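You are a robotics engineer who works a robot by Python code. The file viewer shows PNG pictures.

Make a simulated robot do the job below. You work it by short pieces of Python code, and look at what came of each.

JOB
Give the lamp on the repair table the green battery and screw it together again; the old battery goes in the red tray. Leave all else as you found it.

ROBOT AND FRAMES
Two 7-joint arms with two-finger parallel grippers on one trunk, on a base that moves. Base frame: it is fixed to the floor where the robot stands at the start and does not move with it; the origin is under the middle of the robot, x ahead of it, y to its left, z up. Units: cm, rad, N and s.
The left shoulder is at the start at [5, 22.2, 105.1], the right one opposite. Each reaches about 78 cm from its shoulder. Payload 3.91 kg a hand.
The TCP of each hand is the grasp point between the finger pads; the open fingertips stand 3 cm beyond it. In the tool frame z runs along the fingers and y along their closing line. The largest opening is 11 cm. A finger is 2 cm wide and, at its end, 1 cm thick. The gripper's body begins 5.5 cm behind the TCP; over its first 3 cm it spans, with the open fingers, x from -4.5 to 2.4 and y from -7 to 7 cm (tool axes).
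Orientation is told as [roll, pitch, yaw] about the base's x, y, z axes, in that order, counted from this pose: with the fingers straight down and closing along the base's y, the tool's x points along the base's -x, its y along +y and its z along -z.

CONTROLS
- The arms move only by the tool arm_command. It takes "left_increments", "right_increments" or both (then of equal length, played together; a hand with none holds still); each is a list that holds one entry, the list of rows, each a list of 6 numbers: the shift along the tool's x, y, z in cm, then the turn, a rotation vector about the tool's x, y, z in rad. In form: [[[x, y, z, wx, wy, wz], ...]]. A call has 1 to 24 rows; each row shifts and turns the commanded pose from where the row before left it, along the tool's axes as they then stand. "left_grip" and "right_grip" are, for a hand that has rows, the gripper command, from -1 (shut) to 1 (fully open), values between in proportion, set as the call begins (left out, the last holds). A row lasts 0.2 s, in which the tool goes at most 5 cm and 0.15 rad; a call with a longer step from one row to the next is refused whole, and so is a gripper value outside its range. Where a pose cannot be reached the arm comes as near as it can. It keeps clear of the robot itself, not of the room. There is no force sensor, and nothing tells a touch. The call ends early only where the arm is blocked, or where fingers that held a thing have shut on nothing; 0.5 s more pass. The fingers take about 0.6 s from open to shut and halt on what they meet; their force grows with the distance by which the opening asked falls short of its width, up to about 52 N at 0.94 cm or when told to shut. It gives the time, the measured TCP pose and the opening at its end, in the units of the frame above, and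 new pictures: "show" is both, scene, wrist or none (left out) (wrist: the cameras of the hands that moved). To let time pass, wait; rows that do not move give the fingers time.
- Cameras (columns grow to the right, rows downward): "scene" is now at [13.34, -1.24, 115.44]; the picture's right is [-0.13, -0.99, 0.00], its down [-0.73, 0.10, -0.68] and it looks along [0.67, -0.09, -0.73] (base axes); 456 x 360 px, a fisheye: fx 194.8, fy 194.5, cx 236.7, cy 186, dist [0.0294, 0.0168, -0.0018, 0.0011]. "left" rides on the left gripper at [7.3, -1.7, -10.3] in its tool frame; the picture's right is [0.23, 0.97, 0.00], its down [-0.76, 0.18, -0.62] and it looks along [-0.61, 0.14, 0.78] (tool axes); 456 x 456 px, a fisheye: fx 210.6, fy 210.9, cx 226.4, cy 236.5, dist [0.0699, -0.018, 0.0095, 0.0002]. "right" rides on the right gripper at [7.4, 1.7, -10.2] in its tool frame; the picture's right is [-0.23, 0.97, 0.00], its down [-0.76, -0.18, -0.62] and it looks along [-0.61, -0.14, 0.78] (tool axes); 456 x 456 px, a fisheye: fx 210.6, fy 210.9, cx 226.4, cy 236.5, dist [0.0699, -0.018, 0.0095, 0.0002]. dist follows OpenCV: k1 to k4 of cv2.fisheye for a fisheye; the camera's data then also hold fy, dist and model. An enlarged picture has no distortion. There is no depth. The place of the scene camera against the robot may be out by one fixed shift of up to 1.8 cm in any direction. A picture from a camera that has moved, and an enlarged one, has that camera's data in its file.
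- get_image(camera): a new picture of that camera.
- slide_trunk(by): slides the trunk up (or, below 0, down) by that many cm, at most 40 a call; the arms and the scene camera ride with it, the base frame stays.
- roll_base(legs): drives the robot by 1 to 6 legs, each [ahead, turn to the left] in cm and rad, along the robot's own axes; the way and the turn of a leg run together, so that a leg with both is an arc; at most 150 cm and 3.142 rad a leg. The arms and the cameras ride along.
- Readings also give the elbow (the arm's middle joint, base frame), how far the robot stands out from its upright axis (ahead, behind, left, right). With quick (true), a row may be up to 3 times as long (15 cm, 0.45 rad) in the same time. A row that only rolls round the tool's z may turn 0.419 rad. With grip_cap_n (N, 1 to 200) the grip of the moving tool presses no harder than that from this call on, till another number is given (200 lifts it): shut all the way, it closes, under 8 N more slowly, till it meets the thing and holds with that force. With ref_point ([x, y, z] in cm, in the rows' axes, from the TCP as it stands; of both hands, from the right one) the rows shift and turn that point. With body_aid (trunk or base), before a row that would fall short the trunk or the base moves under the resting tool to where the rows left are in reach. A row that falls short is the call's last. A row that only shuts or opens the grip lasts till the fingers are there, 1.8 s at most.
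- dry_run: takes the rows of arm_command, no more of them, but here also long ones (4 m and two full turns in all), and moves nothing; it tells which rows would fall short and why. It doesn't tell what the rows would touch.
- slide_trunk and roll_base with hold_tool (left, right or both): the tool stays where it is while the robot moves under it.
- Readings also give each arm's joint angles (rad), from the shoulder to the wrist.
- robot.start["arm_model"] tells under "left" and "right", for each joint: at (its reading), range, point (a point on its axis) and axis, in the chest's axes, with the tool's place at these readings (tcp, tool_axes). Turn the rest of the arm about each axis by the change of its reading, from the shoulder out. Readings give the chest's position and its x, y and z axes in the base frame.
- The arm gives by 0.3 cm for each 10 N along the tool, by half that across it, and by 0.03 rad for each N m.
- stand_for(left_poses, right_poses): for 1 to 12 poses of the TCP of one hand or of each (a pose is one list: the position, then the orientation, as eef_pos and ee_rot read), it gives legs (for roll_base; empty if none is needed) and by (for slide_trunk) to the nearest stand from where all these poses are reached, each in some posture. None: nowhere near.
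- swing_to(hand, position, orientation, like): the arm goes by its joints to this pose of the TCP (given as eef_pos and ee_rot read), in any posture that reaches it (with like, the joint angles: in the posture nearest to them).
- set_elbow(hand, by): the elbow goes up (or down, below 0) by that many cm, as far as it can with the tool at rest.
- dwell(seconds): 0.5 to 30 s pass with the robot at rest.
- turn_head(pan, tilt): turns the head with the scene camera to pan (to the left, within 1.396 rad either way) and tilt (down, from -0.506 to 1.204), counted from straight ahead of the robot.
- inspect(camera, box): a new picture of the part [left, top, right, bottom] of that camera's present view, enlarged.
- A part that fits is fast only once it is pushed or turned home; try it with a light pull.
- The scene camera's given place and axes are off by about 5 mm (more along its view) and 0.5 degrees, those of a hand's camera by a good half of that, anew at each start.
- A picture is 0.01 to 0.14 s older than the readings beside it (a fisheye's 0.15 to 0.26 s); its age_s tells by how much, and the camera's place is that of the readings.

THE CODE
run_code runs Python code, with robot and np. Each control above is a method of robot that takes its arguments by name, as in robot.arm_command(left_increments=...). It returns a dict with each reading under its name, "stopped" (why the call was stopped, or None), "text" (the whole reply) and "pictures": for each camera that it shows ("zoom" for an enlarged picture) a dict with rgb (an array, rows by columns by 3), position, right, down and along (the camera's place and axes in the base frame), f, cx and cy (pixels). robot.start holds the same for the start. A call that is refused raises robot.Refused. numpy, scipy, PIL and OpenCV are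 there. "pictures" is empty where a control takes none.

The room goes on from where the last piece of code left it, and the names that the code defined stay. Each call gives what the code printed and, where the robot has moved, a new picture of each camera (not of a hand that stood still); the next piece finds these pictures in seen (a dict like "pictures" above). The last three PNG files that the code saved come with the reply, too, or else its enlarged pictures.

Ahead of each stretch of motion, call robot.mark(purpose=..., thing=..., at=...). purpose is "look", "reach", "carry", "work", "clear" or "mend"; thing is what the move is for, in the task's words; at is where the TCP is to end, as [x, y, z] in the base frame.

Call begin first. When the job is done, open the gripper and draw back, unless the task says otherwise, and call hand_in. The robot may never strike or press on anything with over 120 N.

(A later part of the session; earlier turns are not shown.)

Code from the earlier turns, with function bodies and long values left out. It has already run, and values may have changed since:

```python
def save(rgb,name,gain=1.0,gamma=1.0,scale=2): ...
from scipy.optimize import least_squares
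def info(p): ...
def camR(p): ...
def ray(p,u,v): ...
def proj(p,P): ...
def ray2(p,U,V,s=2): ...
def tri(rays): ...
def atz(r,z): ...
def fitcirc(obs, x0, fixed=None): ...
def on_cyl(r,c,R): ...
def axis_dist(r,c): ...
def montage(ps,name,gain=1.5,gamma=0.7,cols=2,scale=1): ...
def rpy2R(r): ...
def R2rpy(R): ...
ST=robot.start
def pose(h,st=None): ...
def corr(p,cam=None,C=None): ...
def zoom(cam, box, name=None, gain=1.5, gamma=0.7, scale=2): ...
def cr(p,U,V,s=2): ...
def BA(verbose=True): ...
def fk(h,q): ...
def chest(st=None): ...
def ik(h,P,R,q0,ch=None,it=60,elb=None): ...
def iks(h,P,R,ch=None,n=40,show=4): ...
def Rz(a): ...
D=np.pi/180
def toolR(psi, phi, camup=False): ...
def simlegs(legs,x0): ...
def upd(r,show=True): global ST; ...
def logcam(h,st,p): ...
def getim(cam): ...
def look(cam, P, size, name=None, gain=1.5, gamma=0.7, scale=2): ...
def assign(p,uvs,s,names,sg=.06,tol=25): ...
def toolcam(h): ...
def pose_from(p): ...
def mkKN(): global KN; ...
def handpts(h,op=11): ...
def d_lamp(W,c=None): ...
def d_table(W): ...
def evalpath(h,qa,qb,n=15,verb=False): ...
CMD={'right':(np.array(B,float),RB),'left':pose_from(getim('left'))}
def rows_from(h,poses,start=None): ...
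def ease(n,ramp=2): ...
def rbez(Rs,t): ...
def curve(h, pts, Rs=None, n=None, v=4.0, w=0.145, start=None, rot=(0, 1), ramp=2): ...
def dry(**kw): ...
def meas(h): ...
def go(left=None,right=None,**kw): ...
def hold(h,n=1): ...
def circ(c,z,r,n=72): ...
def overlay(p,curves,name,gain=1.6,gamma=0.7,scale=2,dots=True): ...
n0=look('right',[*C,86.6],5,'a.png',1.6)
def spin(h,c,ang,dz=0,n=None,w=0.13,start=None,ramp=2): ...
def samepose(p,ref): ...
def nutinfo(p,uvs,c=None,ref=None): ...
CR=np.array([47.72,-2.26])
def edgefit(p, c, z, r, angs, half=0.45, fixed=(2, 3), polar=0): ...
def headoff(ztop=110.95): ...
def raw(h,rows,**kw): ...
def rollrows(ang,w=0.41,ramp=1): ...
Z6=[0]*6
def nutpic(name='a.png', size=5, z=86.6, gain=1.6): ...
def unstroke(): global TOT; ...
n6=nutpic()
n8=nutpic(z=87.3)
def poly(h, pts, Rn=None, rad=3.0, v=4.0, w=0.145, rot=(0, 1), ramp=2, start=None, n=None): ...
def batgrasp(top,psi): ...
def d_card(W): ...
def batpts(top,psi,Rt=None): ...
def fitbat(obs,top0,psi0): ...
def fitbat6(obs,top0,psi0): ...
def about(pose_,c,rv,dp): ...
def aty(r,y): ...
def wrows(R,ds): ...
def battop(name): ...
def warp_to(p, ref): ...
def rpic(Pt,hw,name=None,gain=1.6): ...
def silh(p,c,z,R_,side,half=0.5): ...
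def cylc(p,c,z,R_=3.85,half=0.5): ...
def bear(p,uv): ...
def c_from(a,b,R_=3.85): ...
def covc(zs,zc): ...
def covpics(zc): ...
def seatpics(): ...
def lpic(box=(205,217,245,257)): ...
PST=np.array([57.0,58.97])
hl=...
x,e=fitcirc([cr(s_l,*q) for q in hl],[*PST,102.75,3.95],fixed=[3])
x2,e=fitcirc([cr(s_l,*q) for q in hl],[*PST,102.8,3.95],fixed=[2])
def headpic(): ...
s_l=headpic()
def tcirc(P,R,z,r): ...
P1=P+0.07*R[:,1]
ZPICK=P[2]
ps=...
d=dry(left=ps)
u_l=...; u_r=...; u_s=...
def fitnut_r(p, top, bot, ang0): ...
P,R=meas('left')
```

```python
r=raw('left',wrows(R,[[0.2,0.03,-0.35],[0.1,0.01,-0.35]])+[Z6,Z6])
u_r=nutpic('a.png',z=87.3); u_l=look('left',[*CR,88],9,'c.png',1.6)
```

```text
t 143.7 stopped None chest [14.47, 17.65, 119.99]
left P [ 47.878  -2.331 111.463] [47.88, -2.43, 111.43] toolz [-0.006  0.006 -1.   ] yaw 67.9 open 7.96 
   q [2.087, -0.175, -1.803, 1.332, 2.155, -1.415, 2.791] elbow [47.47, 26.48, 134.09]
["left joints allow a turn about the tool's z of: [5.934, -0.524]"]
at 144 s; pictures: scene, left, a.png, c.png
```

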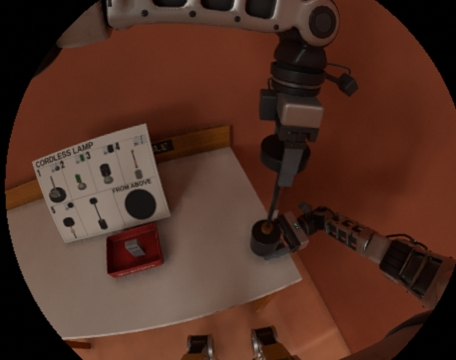

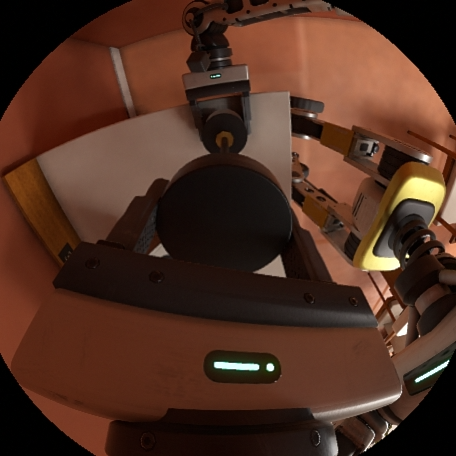

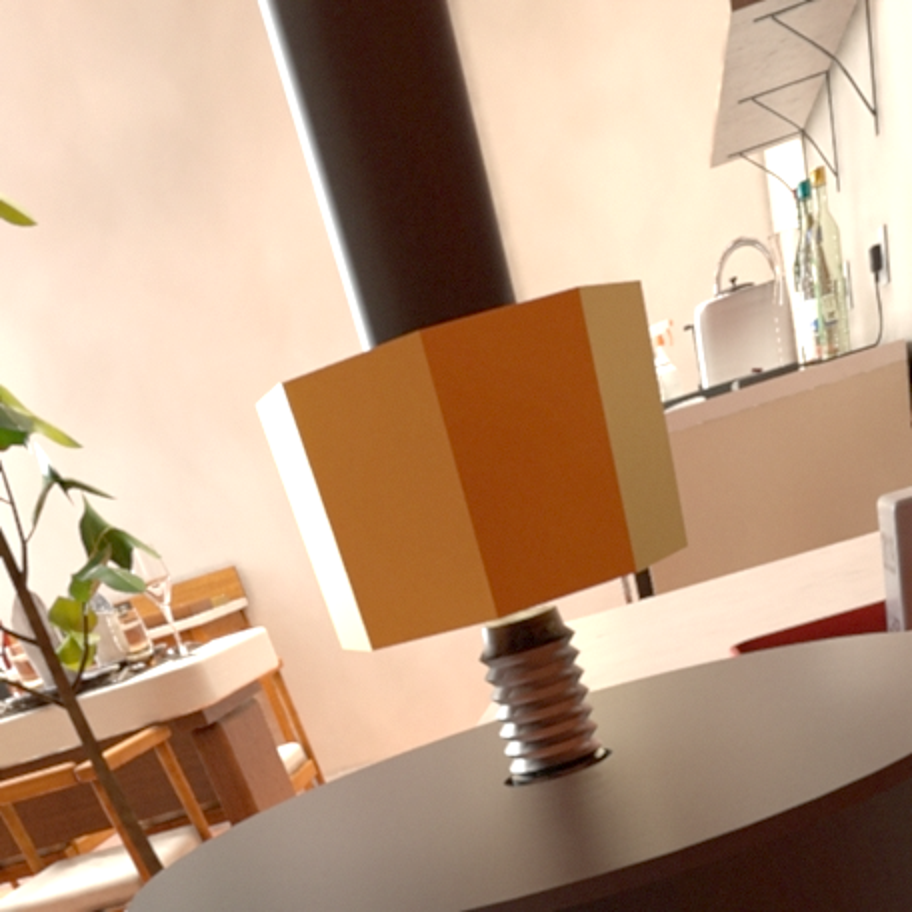

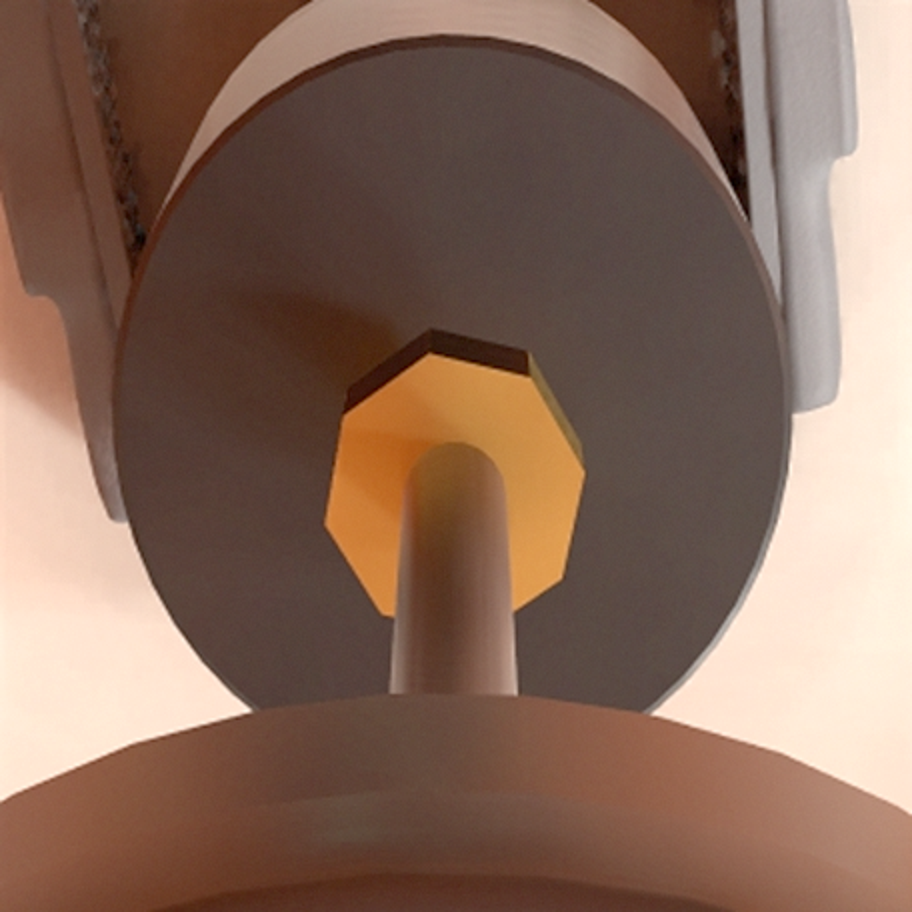

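```python
v,e=fitnut_r(u_r,{-2:(256,405),-1:(281,383),0:(418,330),1:(579,288),2:(639,280)},{-2:(343,648),-1:(372,651),0:(497,619),1:(636,573),2:(688,545)},-90); print(v,e)
xn,_=fitcirc([cr(u_l,*q) for q in [(343,413),(428,352),(528,376),(585,471),(563,578),(324,523)]],[*CR,v[2]+1.33,1.4],fixed=[2])
xc,_=fitcirc([cr(u_l,*q) for q in [(111,430),(147,238),(268,87),(440,34),(598,70),(727,196),(792,420),(756,588),(686,680),(197,652),(137,548)]],[*CR,85.8,3.85],fixed=[2])
print(xn,xc,xc-xn)
off=((np.array([47.735,-2.215])-v[:2])+(xc-xn)[:2])/2; print(off)
if np.linalg.norm(off)<0.12:
    P,R=meas('left')
    r=raw('left',wrows(R,[[off[0],off[1],-0.25],[0,0,-0.35],[0,0,-0.35]])+[Z6,Z6])
    u_r=nutpic('a.png')
```

```text
[ 47.72   -2.216  87.031 -88.39 ] 0.019
[47.763 -2.205 88.361  1.421] [47.766 -2.3   85.8    3.859] [ 0.003 -0.095 -2.561  2.438]
[ 0.009 -0.047]
t 144.8 stopped None chest [14.46, 17.67, 120.0]
left P [ 47.865  -2.176 110.651] [48.02, -2.27, 110.61] toolz [-0.006  0.006 -1.   ] yaw 67.8 open 7.96 
   q [2.073, -0.18, -1.812, 1.333, 2.143, -1.403, 2.794] elbow [47.21, 26.3, 133.45]
["left joints allow a turn about the tool's z of: [5.934, -0.349]"]
at 145 s; pictures: scene, left, a.png
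```

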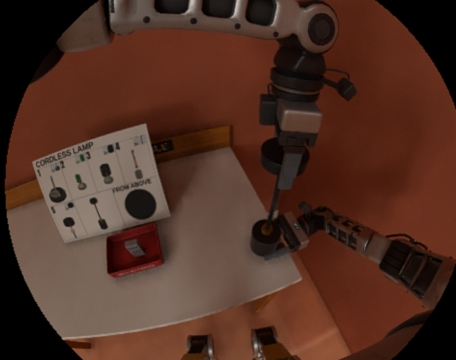

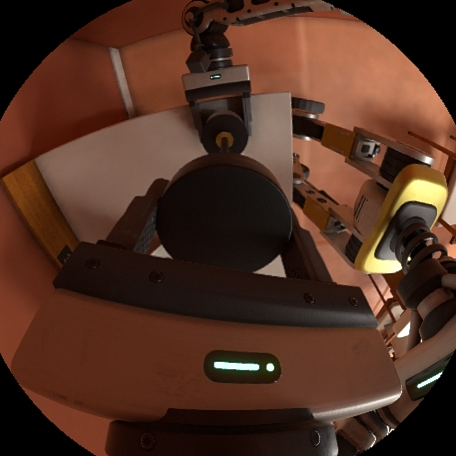

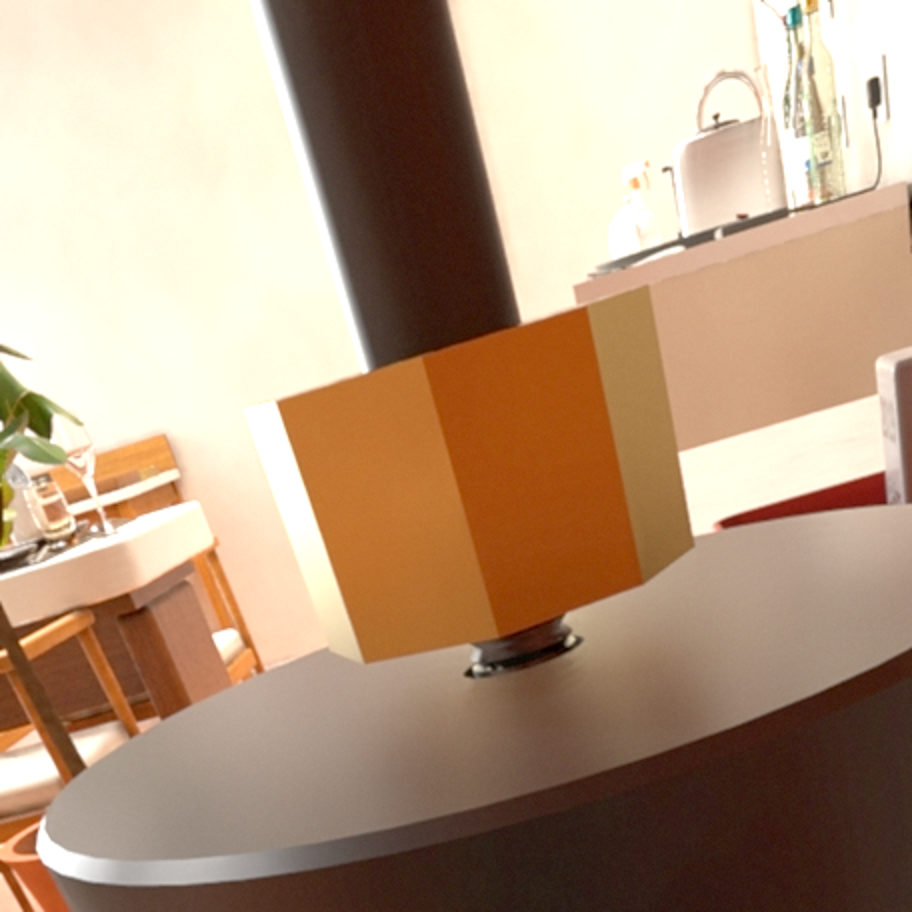

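```python
robot.mark(purpose='work',thing='lamp stem',at=[47.85,-2.25,110.3])
r=raw('left',[[0,0,0.08,0,0,0]]+rollrows(-5.55)+[Z6]); TIN=5.55
u_r=nutpic('a.png'); print(r['right_eef_pos'])
```

```text
t 148.4 stopped None chest [14.33, 17.69, 120.04]
left P [ 47.872  -2.185 110.469] [47.67, -2.19, 110.55] toolz [-0.005  0.003 -1.   ] yaw 109.6 open 7.96 
   q [1.731, -0.157, -1.424, 1.346, 1.705, -1.724, -2.635] elbow [50.29, 26.03, 125.02]
["left joints allow a turn about the tool's z of: [0.349, -5.934]"]
[47.71, -3.67, 79.35]
at 148 s; pictures: scene, left, a.png
```

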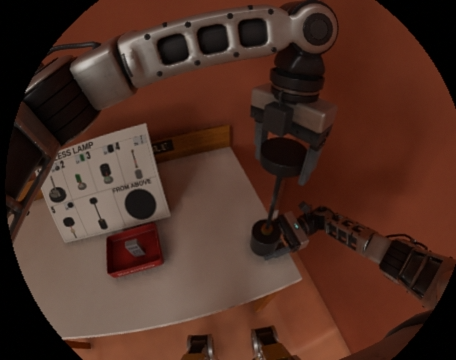

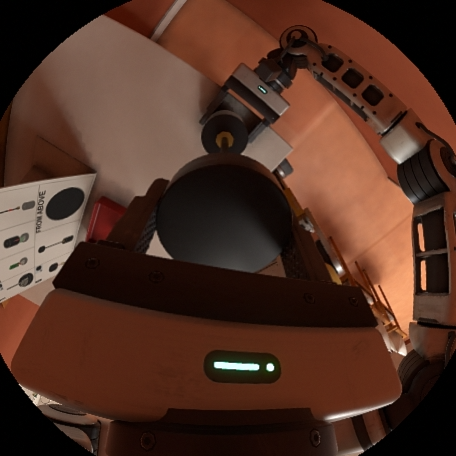

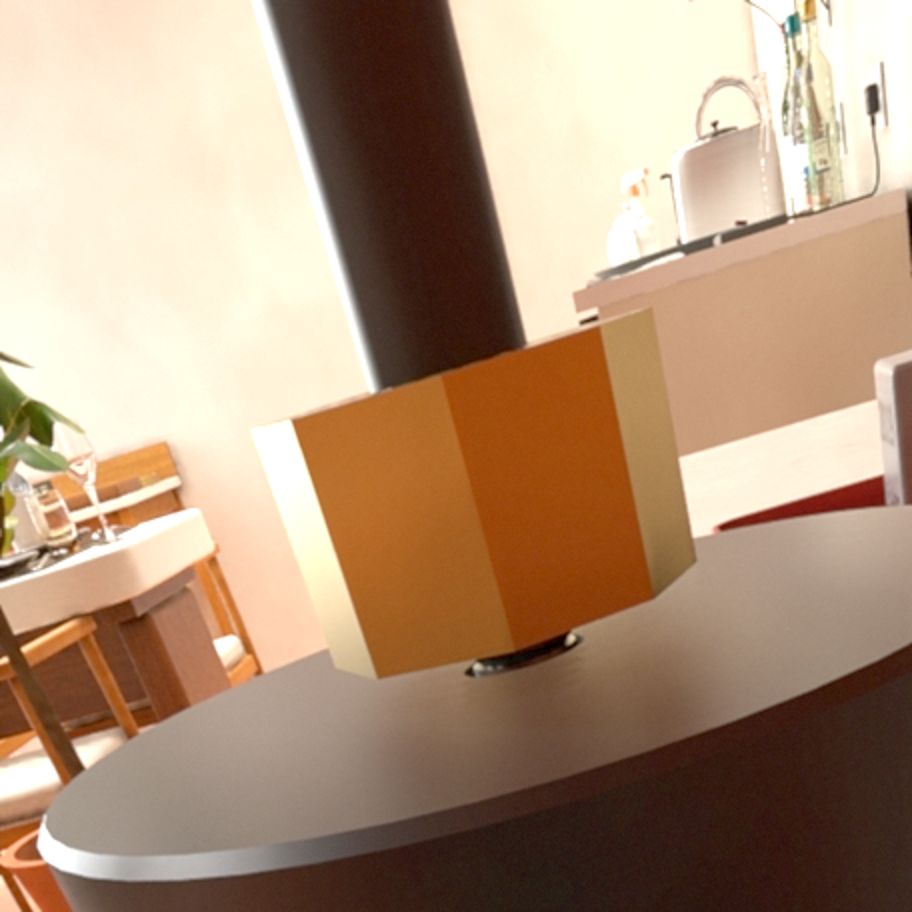

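```python
def instroke(back,fwd):
    global TIN
    r=raw('left',[[0,0,-0.1,0,0,0],Z6]+rollrows(back),left_grip=0.7)
    p,x=headoff(111.25-TIN/2/np.pi*0.12)
    P,R=CMD['left']; off=x[:2]-P[:2]
    if r['stopped'] or np.linalg.norm(off)>0.3:
        overlay(p,[circ(x,x[2],x[3])],'b.png'); return False
    r=raw('left',[Z6,Z6,Z6,[0,0,0.2,0,0,0]]+rollrows(-fwd)+[Z6],left_grip=-1); TIN+=fwd
    print(TIN/2/np.pi,r['right_eef_pos']); return not r['stopped']
u1=u_r
ok=instroke(5.55,5.55); u2=nutpic('a.png')
```

```text
t 152.2 stopped None chest [14.35, 17.68, 120.07]
left P [ 47.944  -2.315 110.252] [47.99, -2.26, 110.36] toolz [-0.007  0.004 -1.   ] yaw 68.1 open 9.36 
   q [2.056, -0.173, -1.796, 1.337, 2.122, -1.41, 2.806] elbow [47.5, 25.79, 132.97]
["left joints allow a turn about the tool's z of: [5.934, -0.349]"]
head [47.639 -2.32 ] offset [-0.305 -0.005] 0.42
at 152 s; pictures: scene, left, b.png, a.png
```

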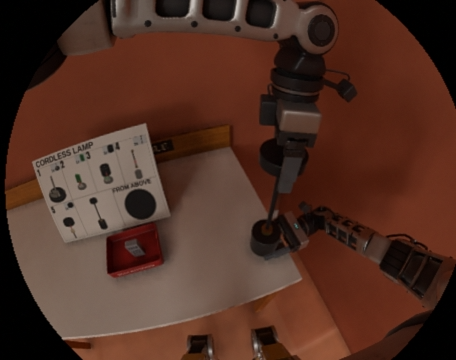

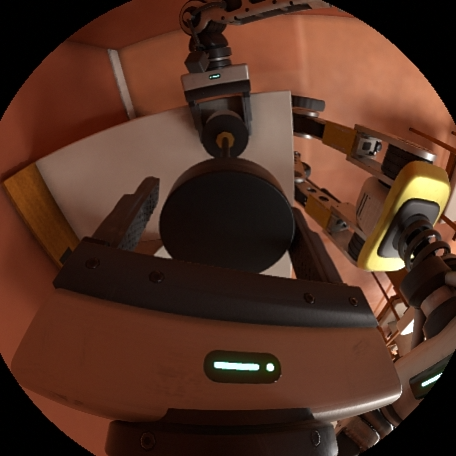

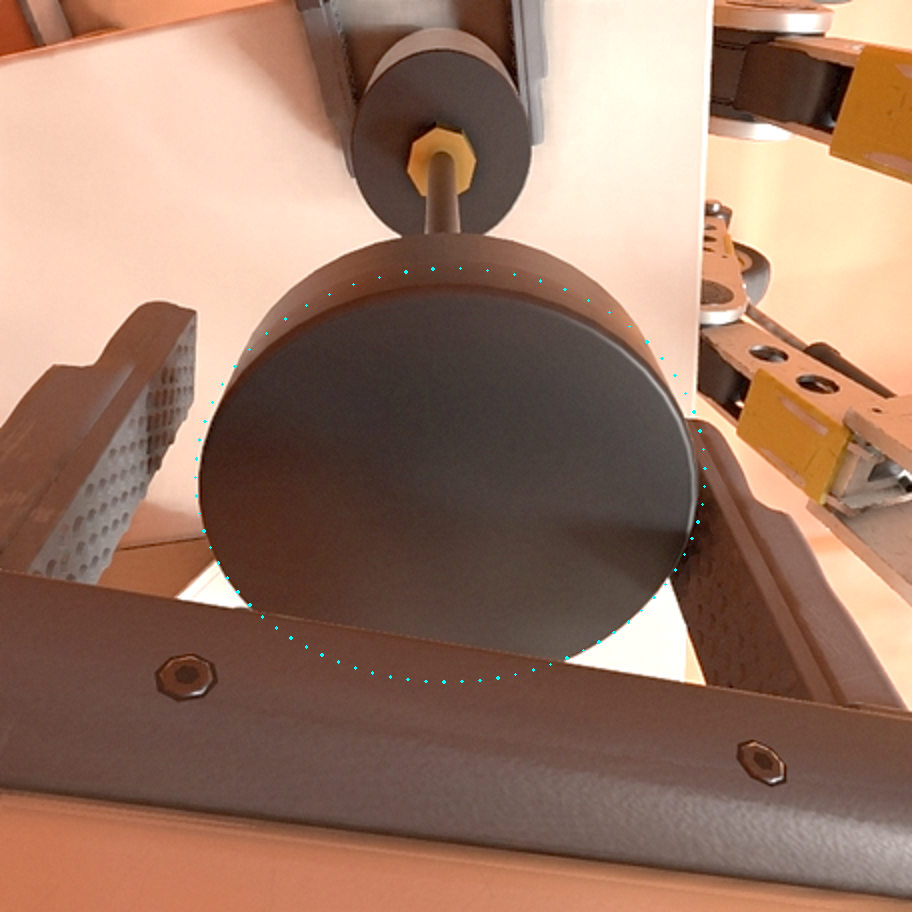

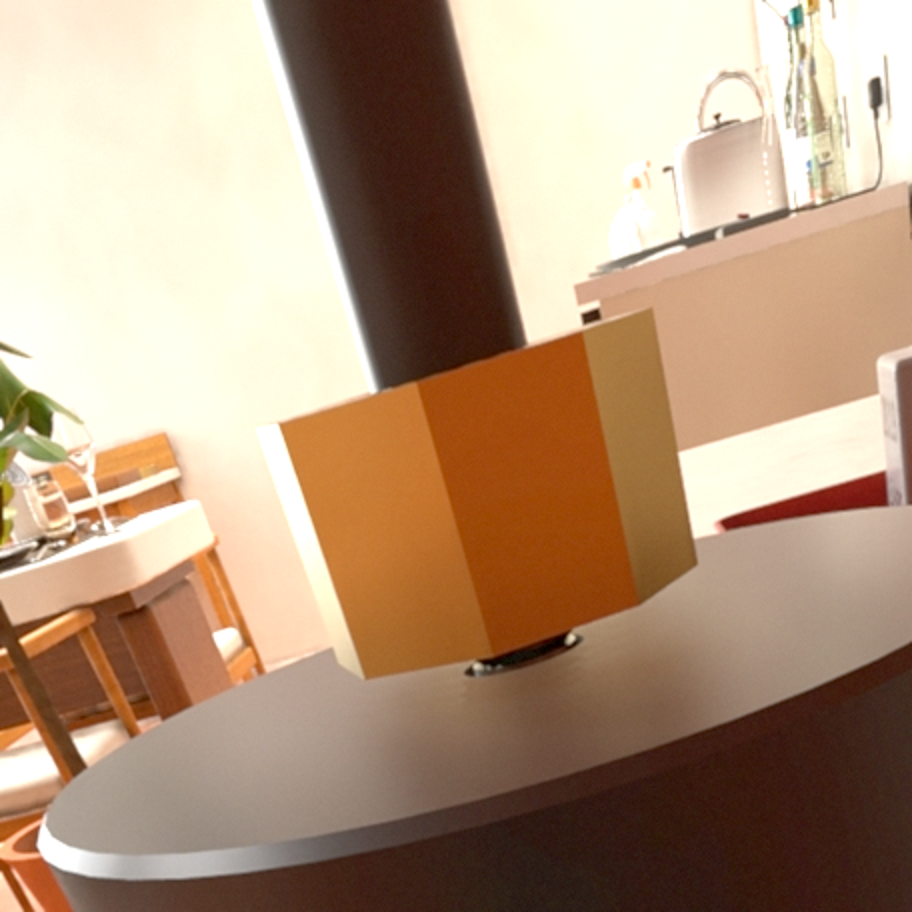

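```python
P,R=meas('left')
rv=np.cross(R[:,2],[0.002,0.002,-1])
r=raw('left',[list(R.T@[-0.25,0.06,0.05])+list(R.T@rv),Z6,Z6,[0,0,0.2,0,0,0]]+rollrows(-5.55)+[Z6],left_grip=-1); TIN+=5.55
u2=nutpic('a.png'); print(TIN/2/np.pi,r['right_eef_pos'])
```

```text
t 156.3 stopped None chest [14.35, 17.68, 120.06]
left P [ 47.62   -2.341 110.328] [47.72, -2.28, 110.22] toolz [ 0.004  0.002 -1.   ] yaw 109.7 open 7.8 
   q [1.733, -0.157, -1.435, 1.356, 1.703, -1.714, -2.627] elbow [50.75, 25.94, 124.88]
["left joints allow a turn about the tool's z of: [0.349, -5.76]"]
1.7666198683200383 [47.71, -3.67, 79.35]
at 156 s; pictures: scene, left, a.png
```

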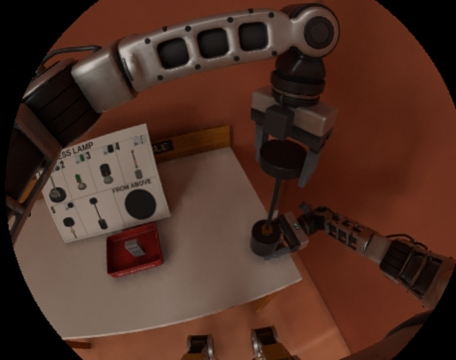

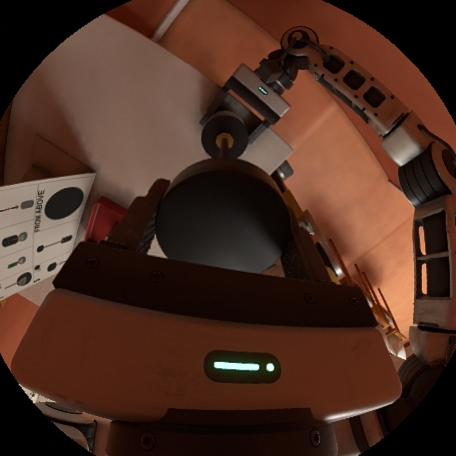

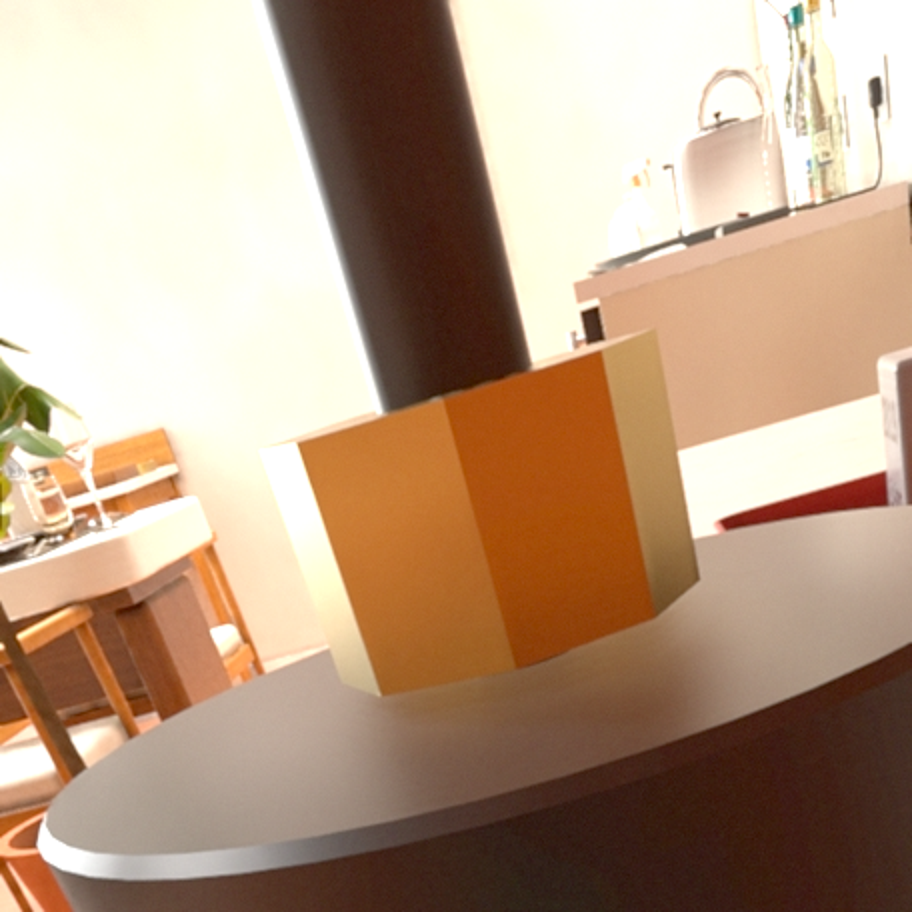

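```python
ok=instroke(5.55,5.55); u3=nutpic('a.png')
```

```text
t 160.3 stopped None chest [14.39, 17.79, 120.11]
left P [ 47.627  -2.354 110.423] [47.64, -2.27, 110.42] toolz [ 0.003  0.008 -1.   ] yaw 67.9 open 9.29 
   q [2.065, -0.175, -1.801, 1.354, 2.119, -1.403, 2.819] elbow [47.73, 26.26, 133.6]
["left joints allow a turn about the tool's z of: [5.934, -0.349]"]
head [47.738 -2.242] offset [0.111 0.112] 0.74
t 165.4 stopped None chest [14.36, 17.75, 120.0]
left P [ 47.634  -2.149 110.34 ] [47.73, -2.13, 110.41] toolz [-0.001  0.004 -1.   ] yaw 109.7 open 7.96 
   q [1.719, -0.159, -1.415, 1.353, 1.689, -1.733, -2.625] elbow [50.59, 26.02, 124.74]
["left joints allow a turn about the tool's z of: [0.349, -5.76]"]
2.6499298024800573 [47.7, -3.67, 79.35]
at 165 s; pictures: scene, a.png
```

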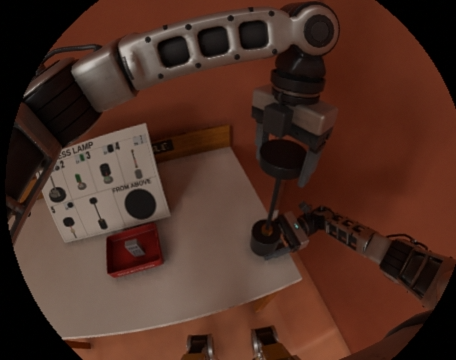

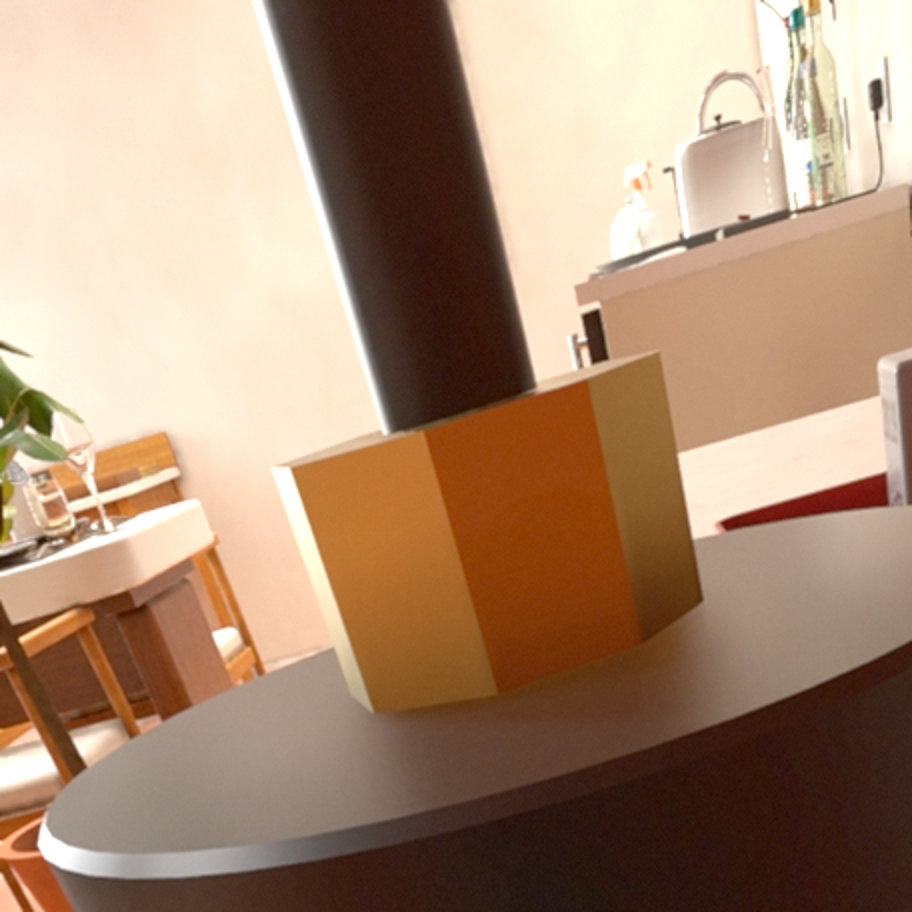

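```python
print('tight',fitnut_r(n0,{-1:(236,475),0:(326,455),1:(497,402),2:(622,358)},{-1:(322,715),0:(406,714),1:(556,672),2:(670,622)},-112))
print('now',fitnut_r(u3,{-2:(271,465),-1:(290,468),0:(423,432),1:(588,381),2:(659,352)},{-1:(373,712),0:(498,694),1:(642,644),2:(703,600)},-90))
r=raw('left',[[0,0,-0.1,0,0,0],Z6]+rollrows(3.6),left_grip=0.7)
u4=nutpic(None); Y0=R2rpy(CMD['left'][1])[2]; l4=zoom('left',[205,120,245,160])
r=raw('left',[Z6,Z6,Z6,[0,0,0.1,0,0,0]]+rollrows(-2.2,w=0.3,ramp=2)+[Z6,Z6],left_grip=-1,grip_cap_n=14); TIN+=2.2
u5=nutpic(None); l5=zoom('left',[205,120,245,160])
def wrap(a): return (a+np.pi)%(2*np.pi)-np.pi
print('lag',wrap(R2rpy(CMD['left'][1])[2]-Y0+2.2),r['right_ee_rot'],r['right_eef_pos'])
montage([u4,u5,l4,l5],'a.png',1.6,.7,2,1.5)
```

```text
tight (array([  47.732,   -2.139,   85.933, -113.512]), np.float64(0.022))
now (array([ 47.736,  -2.238,  85.942, -93.158]), np.float64(0.022))
t 168.4 stopped None chest [14.52, 17.86, 120.07]
left P [ 47.484  -2.225 110.405] [47.69, -2.13, 110.43] toolz [ 0.003  0.007 -1.   ] yaw -43.9 open 9.36 
   q [1.885, -0.152, -1.602, 1.354, 1.888, -1.571, 0.944] elbow [49.7, 26.51, 128.76]
["left joints allow a turn about the tool's z of: [3.84, -2.443]"]
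t 172.8 stopped None chest [14.52, 17.86, 120.03]
left P [ 47.656  -2.339 110.297] [47.72, -2.33, 110.38] toolz [ 0.007 -0.004 -1.   ] yaw -169.8 open 7.99 
   q [1.775, -0.15, -1.48, 1.36, 1.749, -1.669, -1.227] elbow [50.54, 26.36, 125.9]
["left joints allow a turn about the tool's z of: [1.745, -4.363]"]
lag 0.0017018709763338968 [0.104, 1.484, -1.471] [47.7, -3.67, 79.35]
at 173 s; pictures: scene, left, a.png
```

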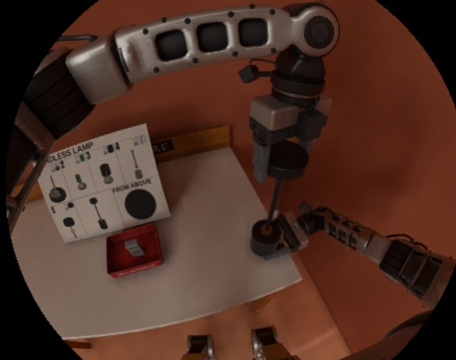

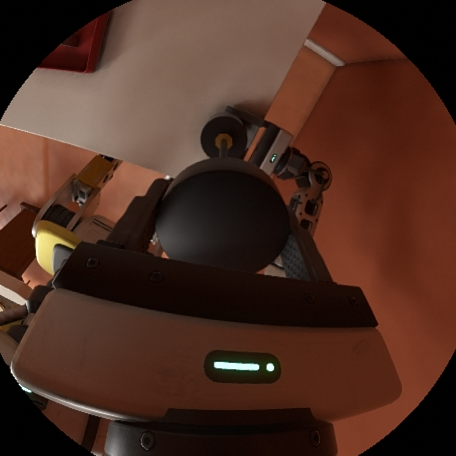

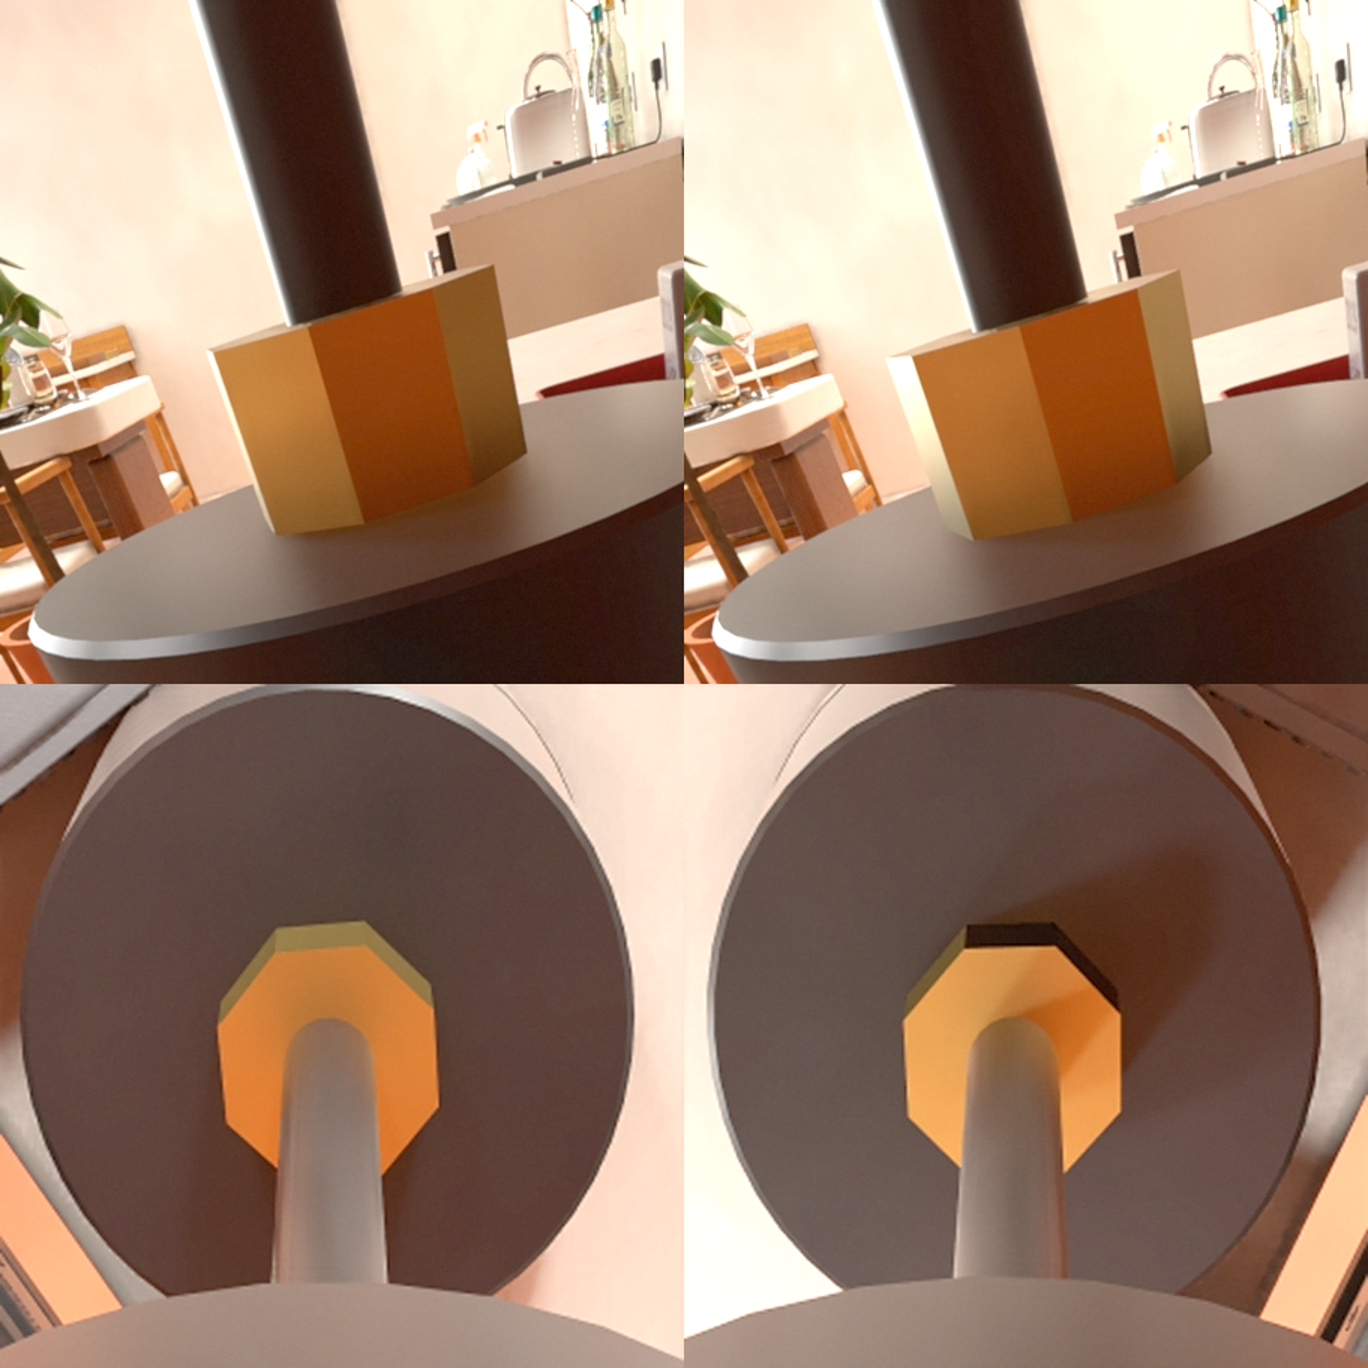

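```python
ACC=2.2
def tighten(a,**kw):
    global ACC,u5,l5
    up,lp=u5,l5
    r=raw('left',rollrows(-a,w=0.2,ramp=0)+[Z6,Z6],**kw); ACC+=a
    u5=nutpic(None); l5=zoom('left',[205,120,245,160])
    print('lag',wrap(R2rpy(CMD['left'][1])[2]-Y0+ACC),r['right_ee_rot'],r['right_eef_pos'])
    montage([up,u5,lp,l5],'a.png',1.6,.7,2,1.5)
tighten(0.35)
```

```text
t 173.8 stopped None chest [14.5, 17.87, 120.04]
left P [ 47.451  -2.259 110.268] [47.68, -2.32, 110.35] toolz [ 0.005 -0.    -1.   ] yaw 170.2 open 7.99 
   q [1.752, -0.155, -1.457, 1.356, 1.724, -1.693, -1.571] elbow [50.77, 26.11, 125.43]
["left joints allow a turn about the tool's z of: [1.396, -4.712]"]
lag 0.003215856677478257 [0.112, 1.482, -1.466] [47.7, -3.69, 79.36]
at 174 s; pictures: scene, left, a.png
```

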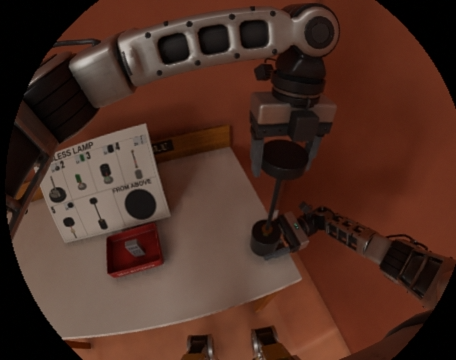

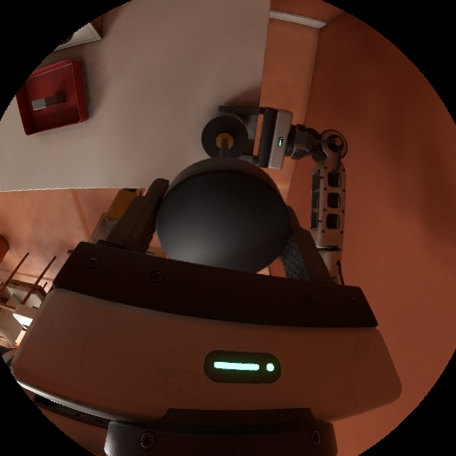

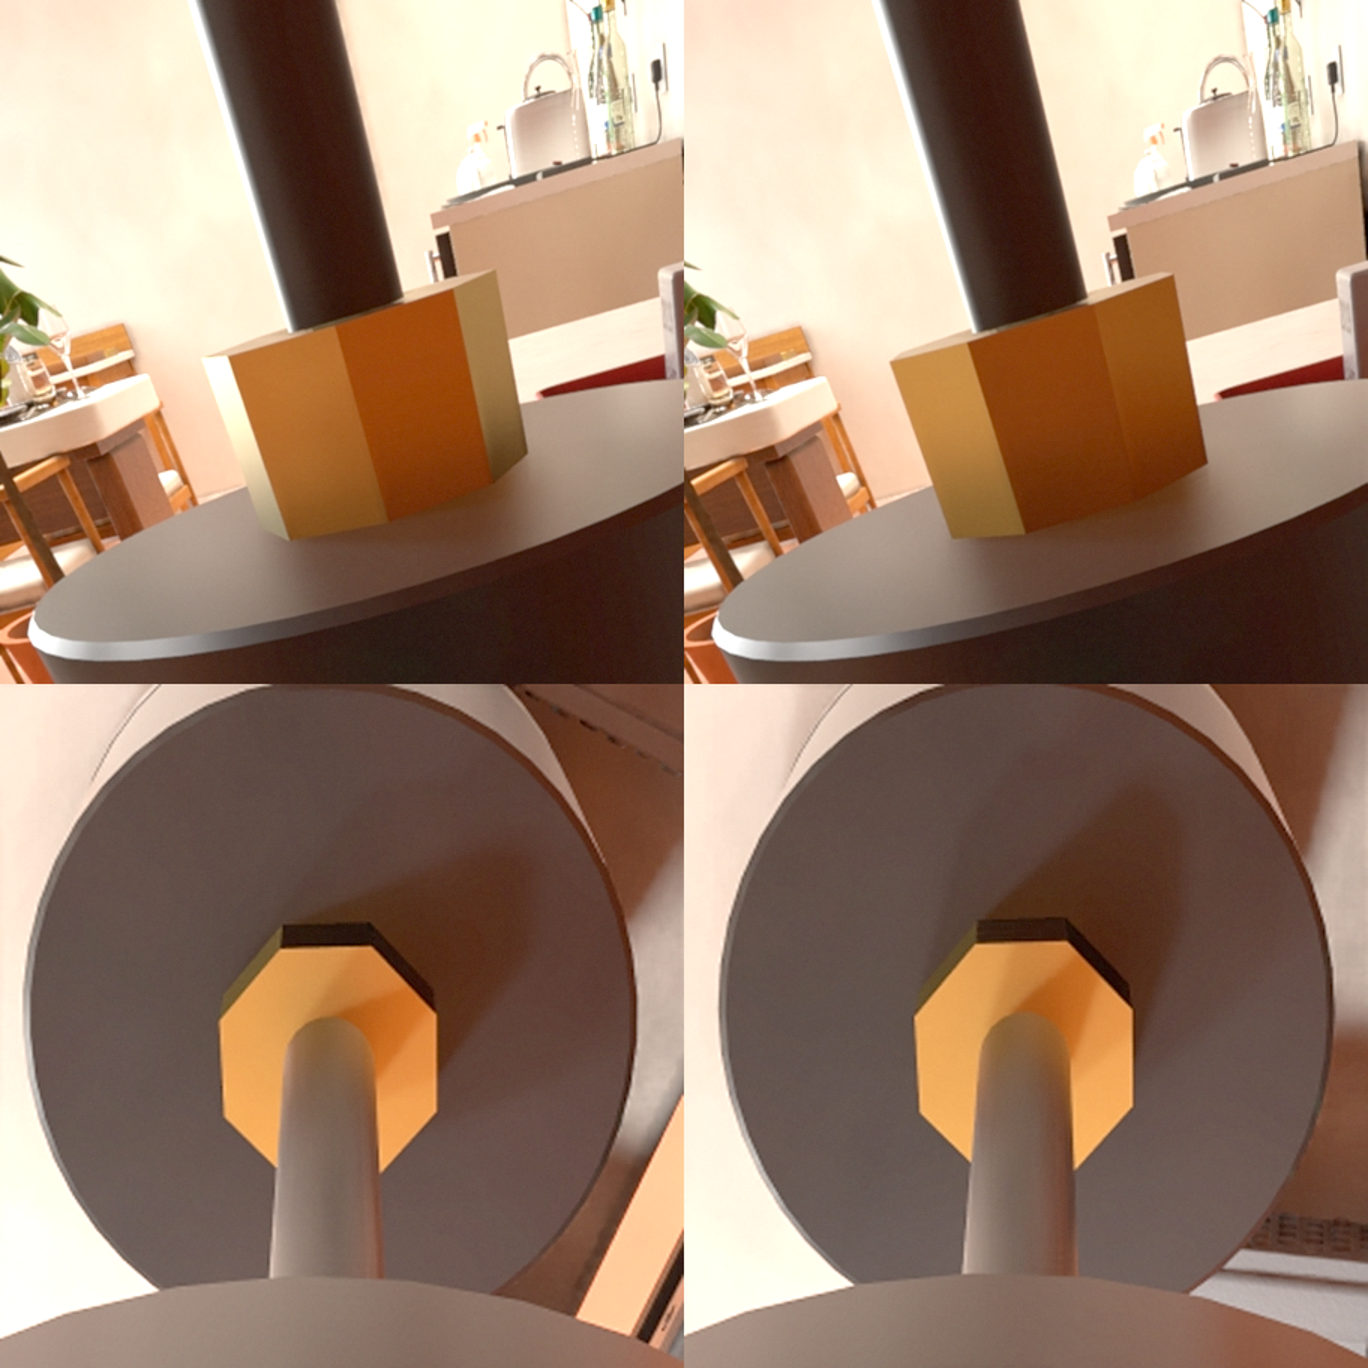

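```python
import inspect
print(meas('left'), meas('right'))
nutpic('a.png')
```

```text
(array([ 47.451,  -2.259, 110.268]), array([[ 0.985, -0.17 ,  0.005],
       [-0.17 , -0.985, -0.   ],
       [ 0.005, -0.001, -1.   ]])) (array([47.825, -3.738, 79.511]), array([[-0.011,  1.   ,  0.01 ],
       [ 0.088, -0.009,  0.996],
       [ 0.996,  0.012, -0.088]]))
at 174 s; pictures: a.png
```

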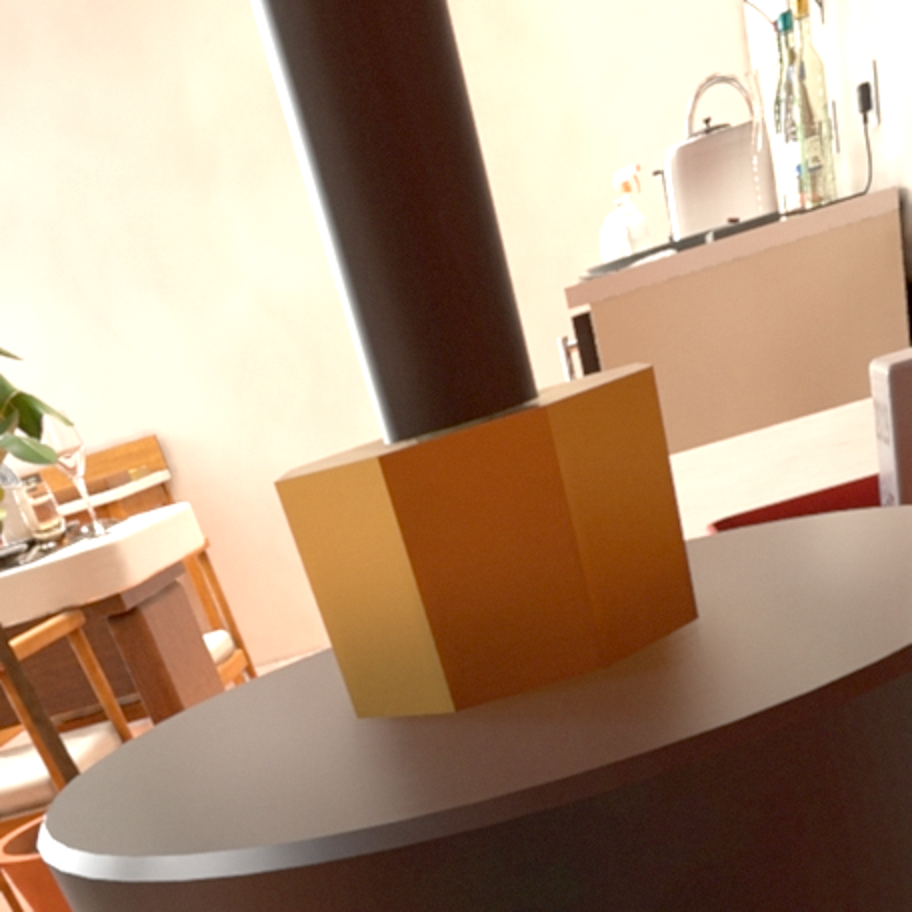

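```python
robot.mark(purpose='work',thing='lamp stem (tighten)',at=[47.6,-2.3,110.3])
tighten(0.3)
```

```text
t 174.7 stopped None chest [14.5, 17.87, 120.06]
left P [ 47.545  -2.243 110.192] [47.59, -2.37, 110.35] toolz [ 0.004 -0.    -1.   ] yaw 153.3 open 7.94 
   q [1.749, -0.154, -1.454, 1.36, 1.721, -1.695, -1.866] elbow [50.73, 26.21, 125.38]
["left joints allow a turn about the tool's z of: [1.047, -5.236]"]
lag 0.008442595185133683 [0.06, 1.482, -1.524] [47.7, -3.7, 79.34]
at 175 s; pictures: scene, right, left, a.png
```

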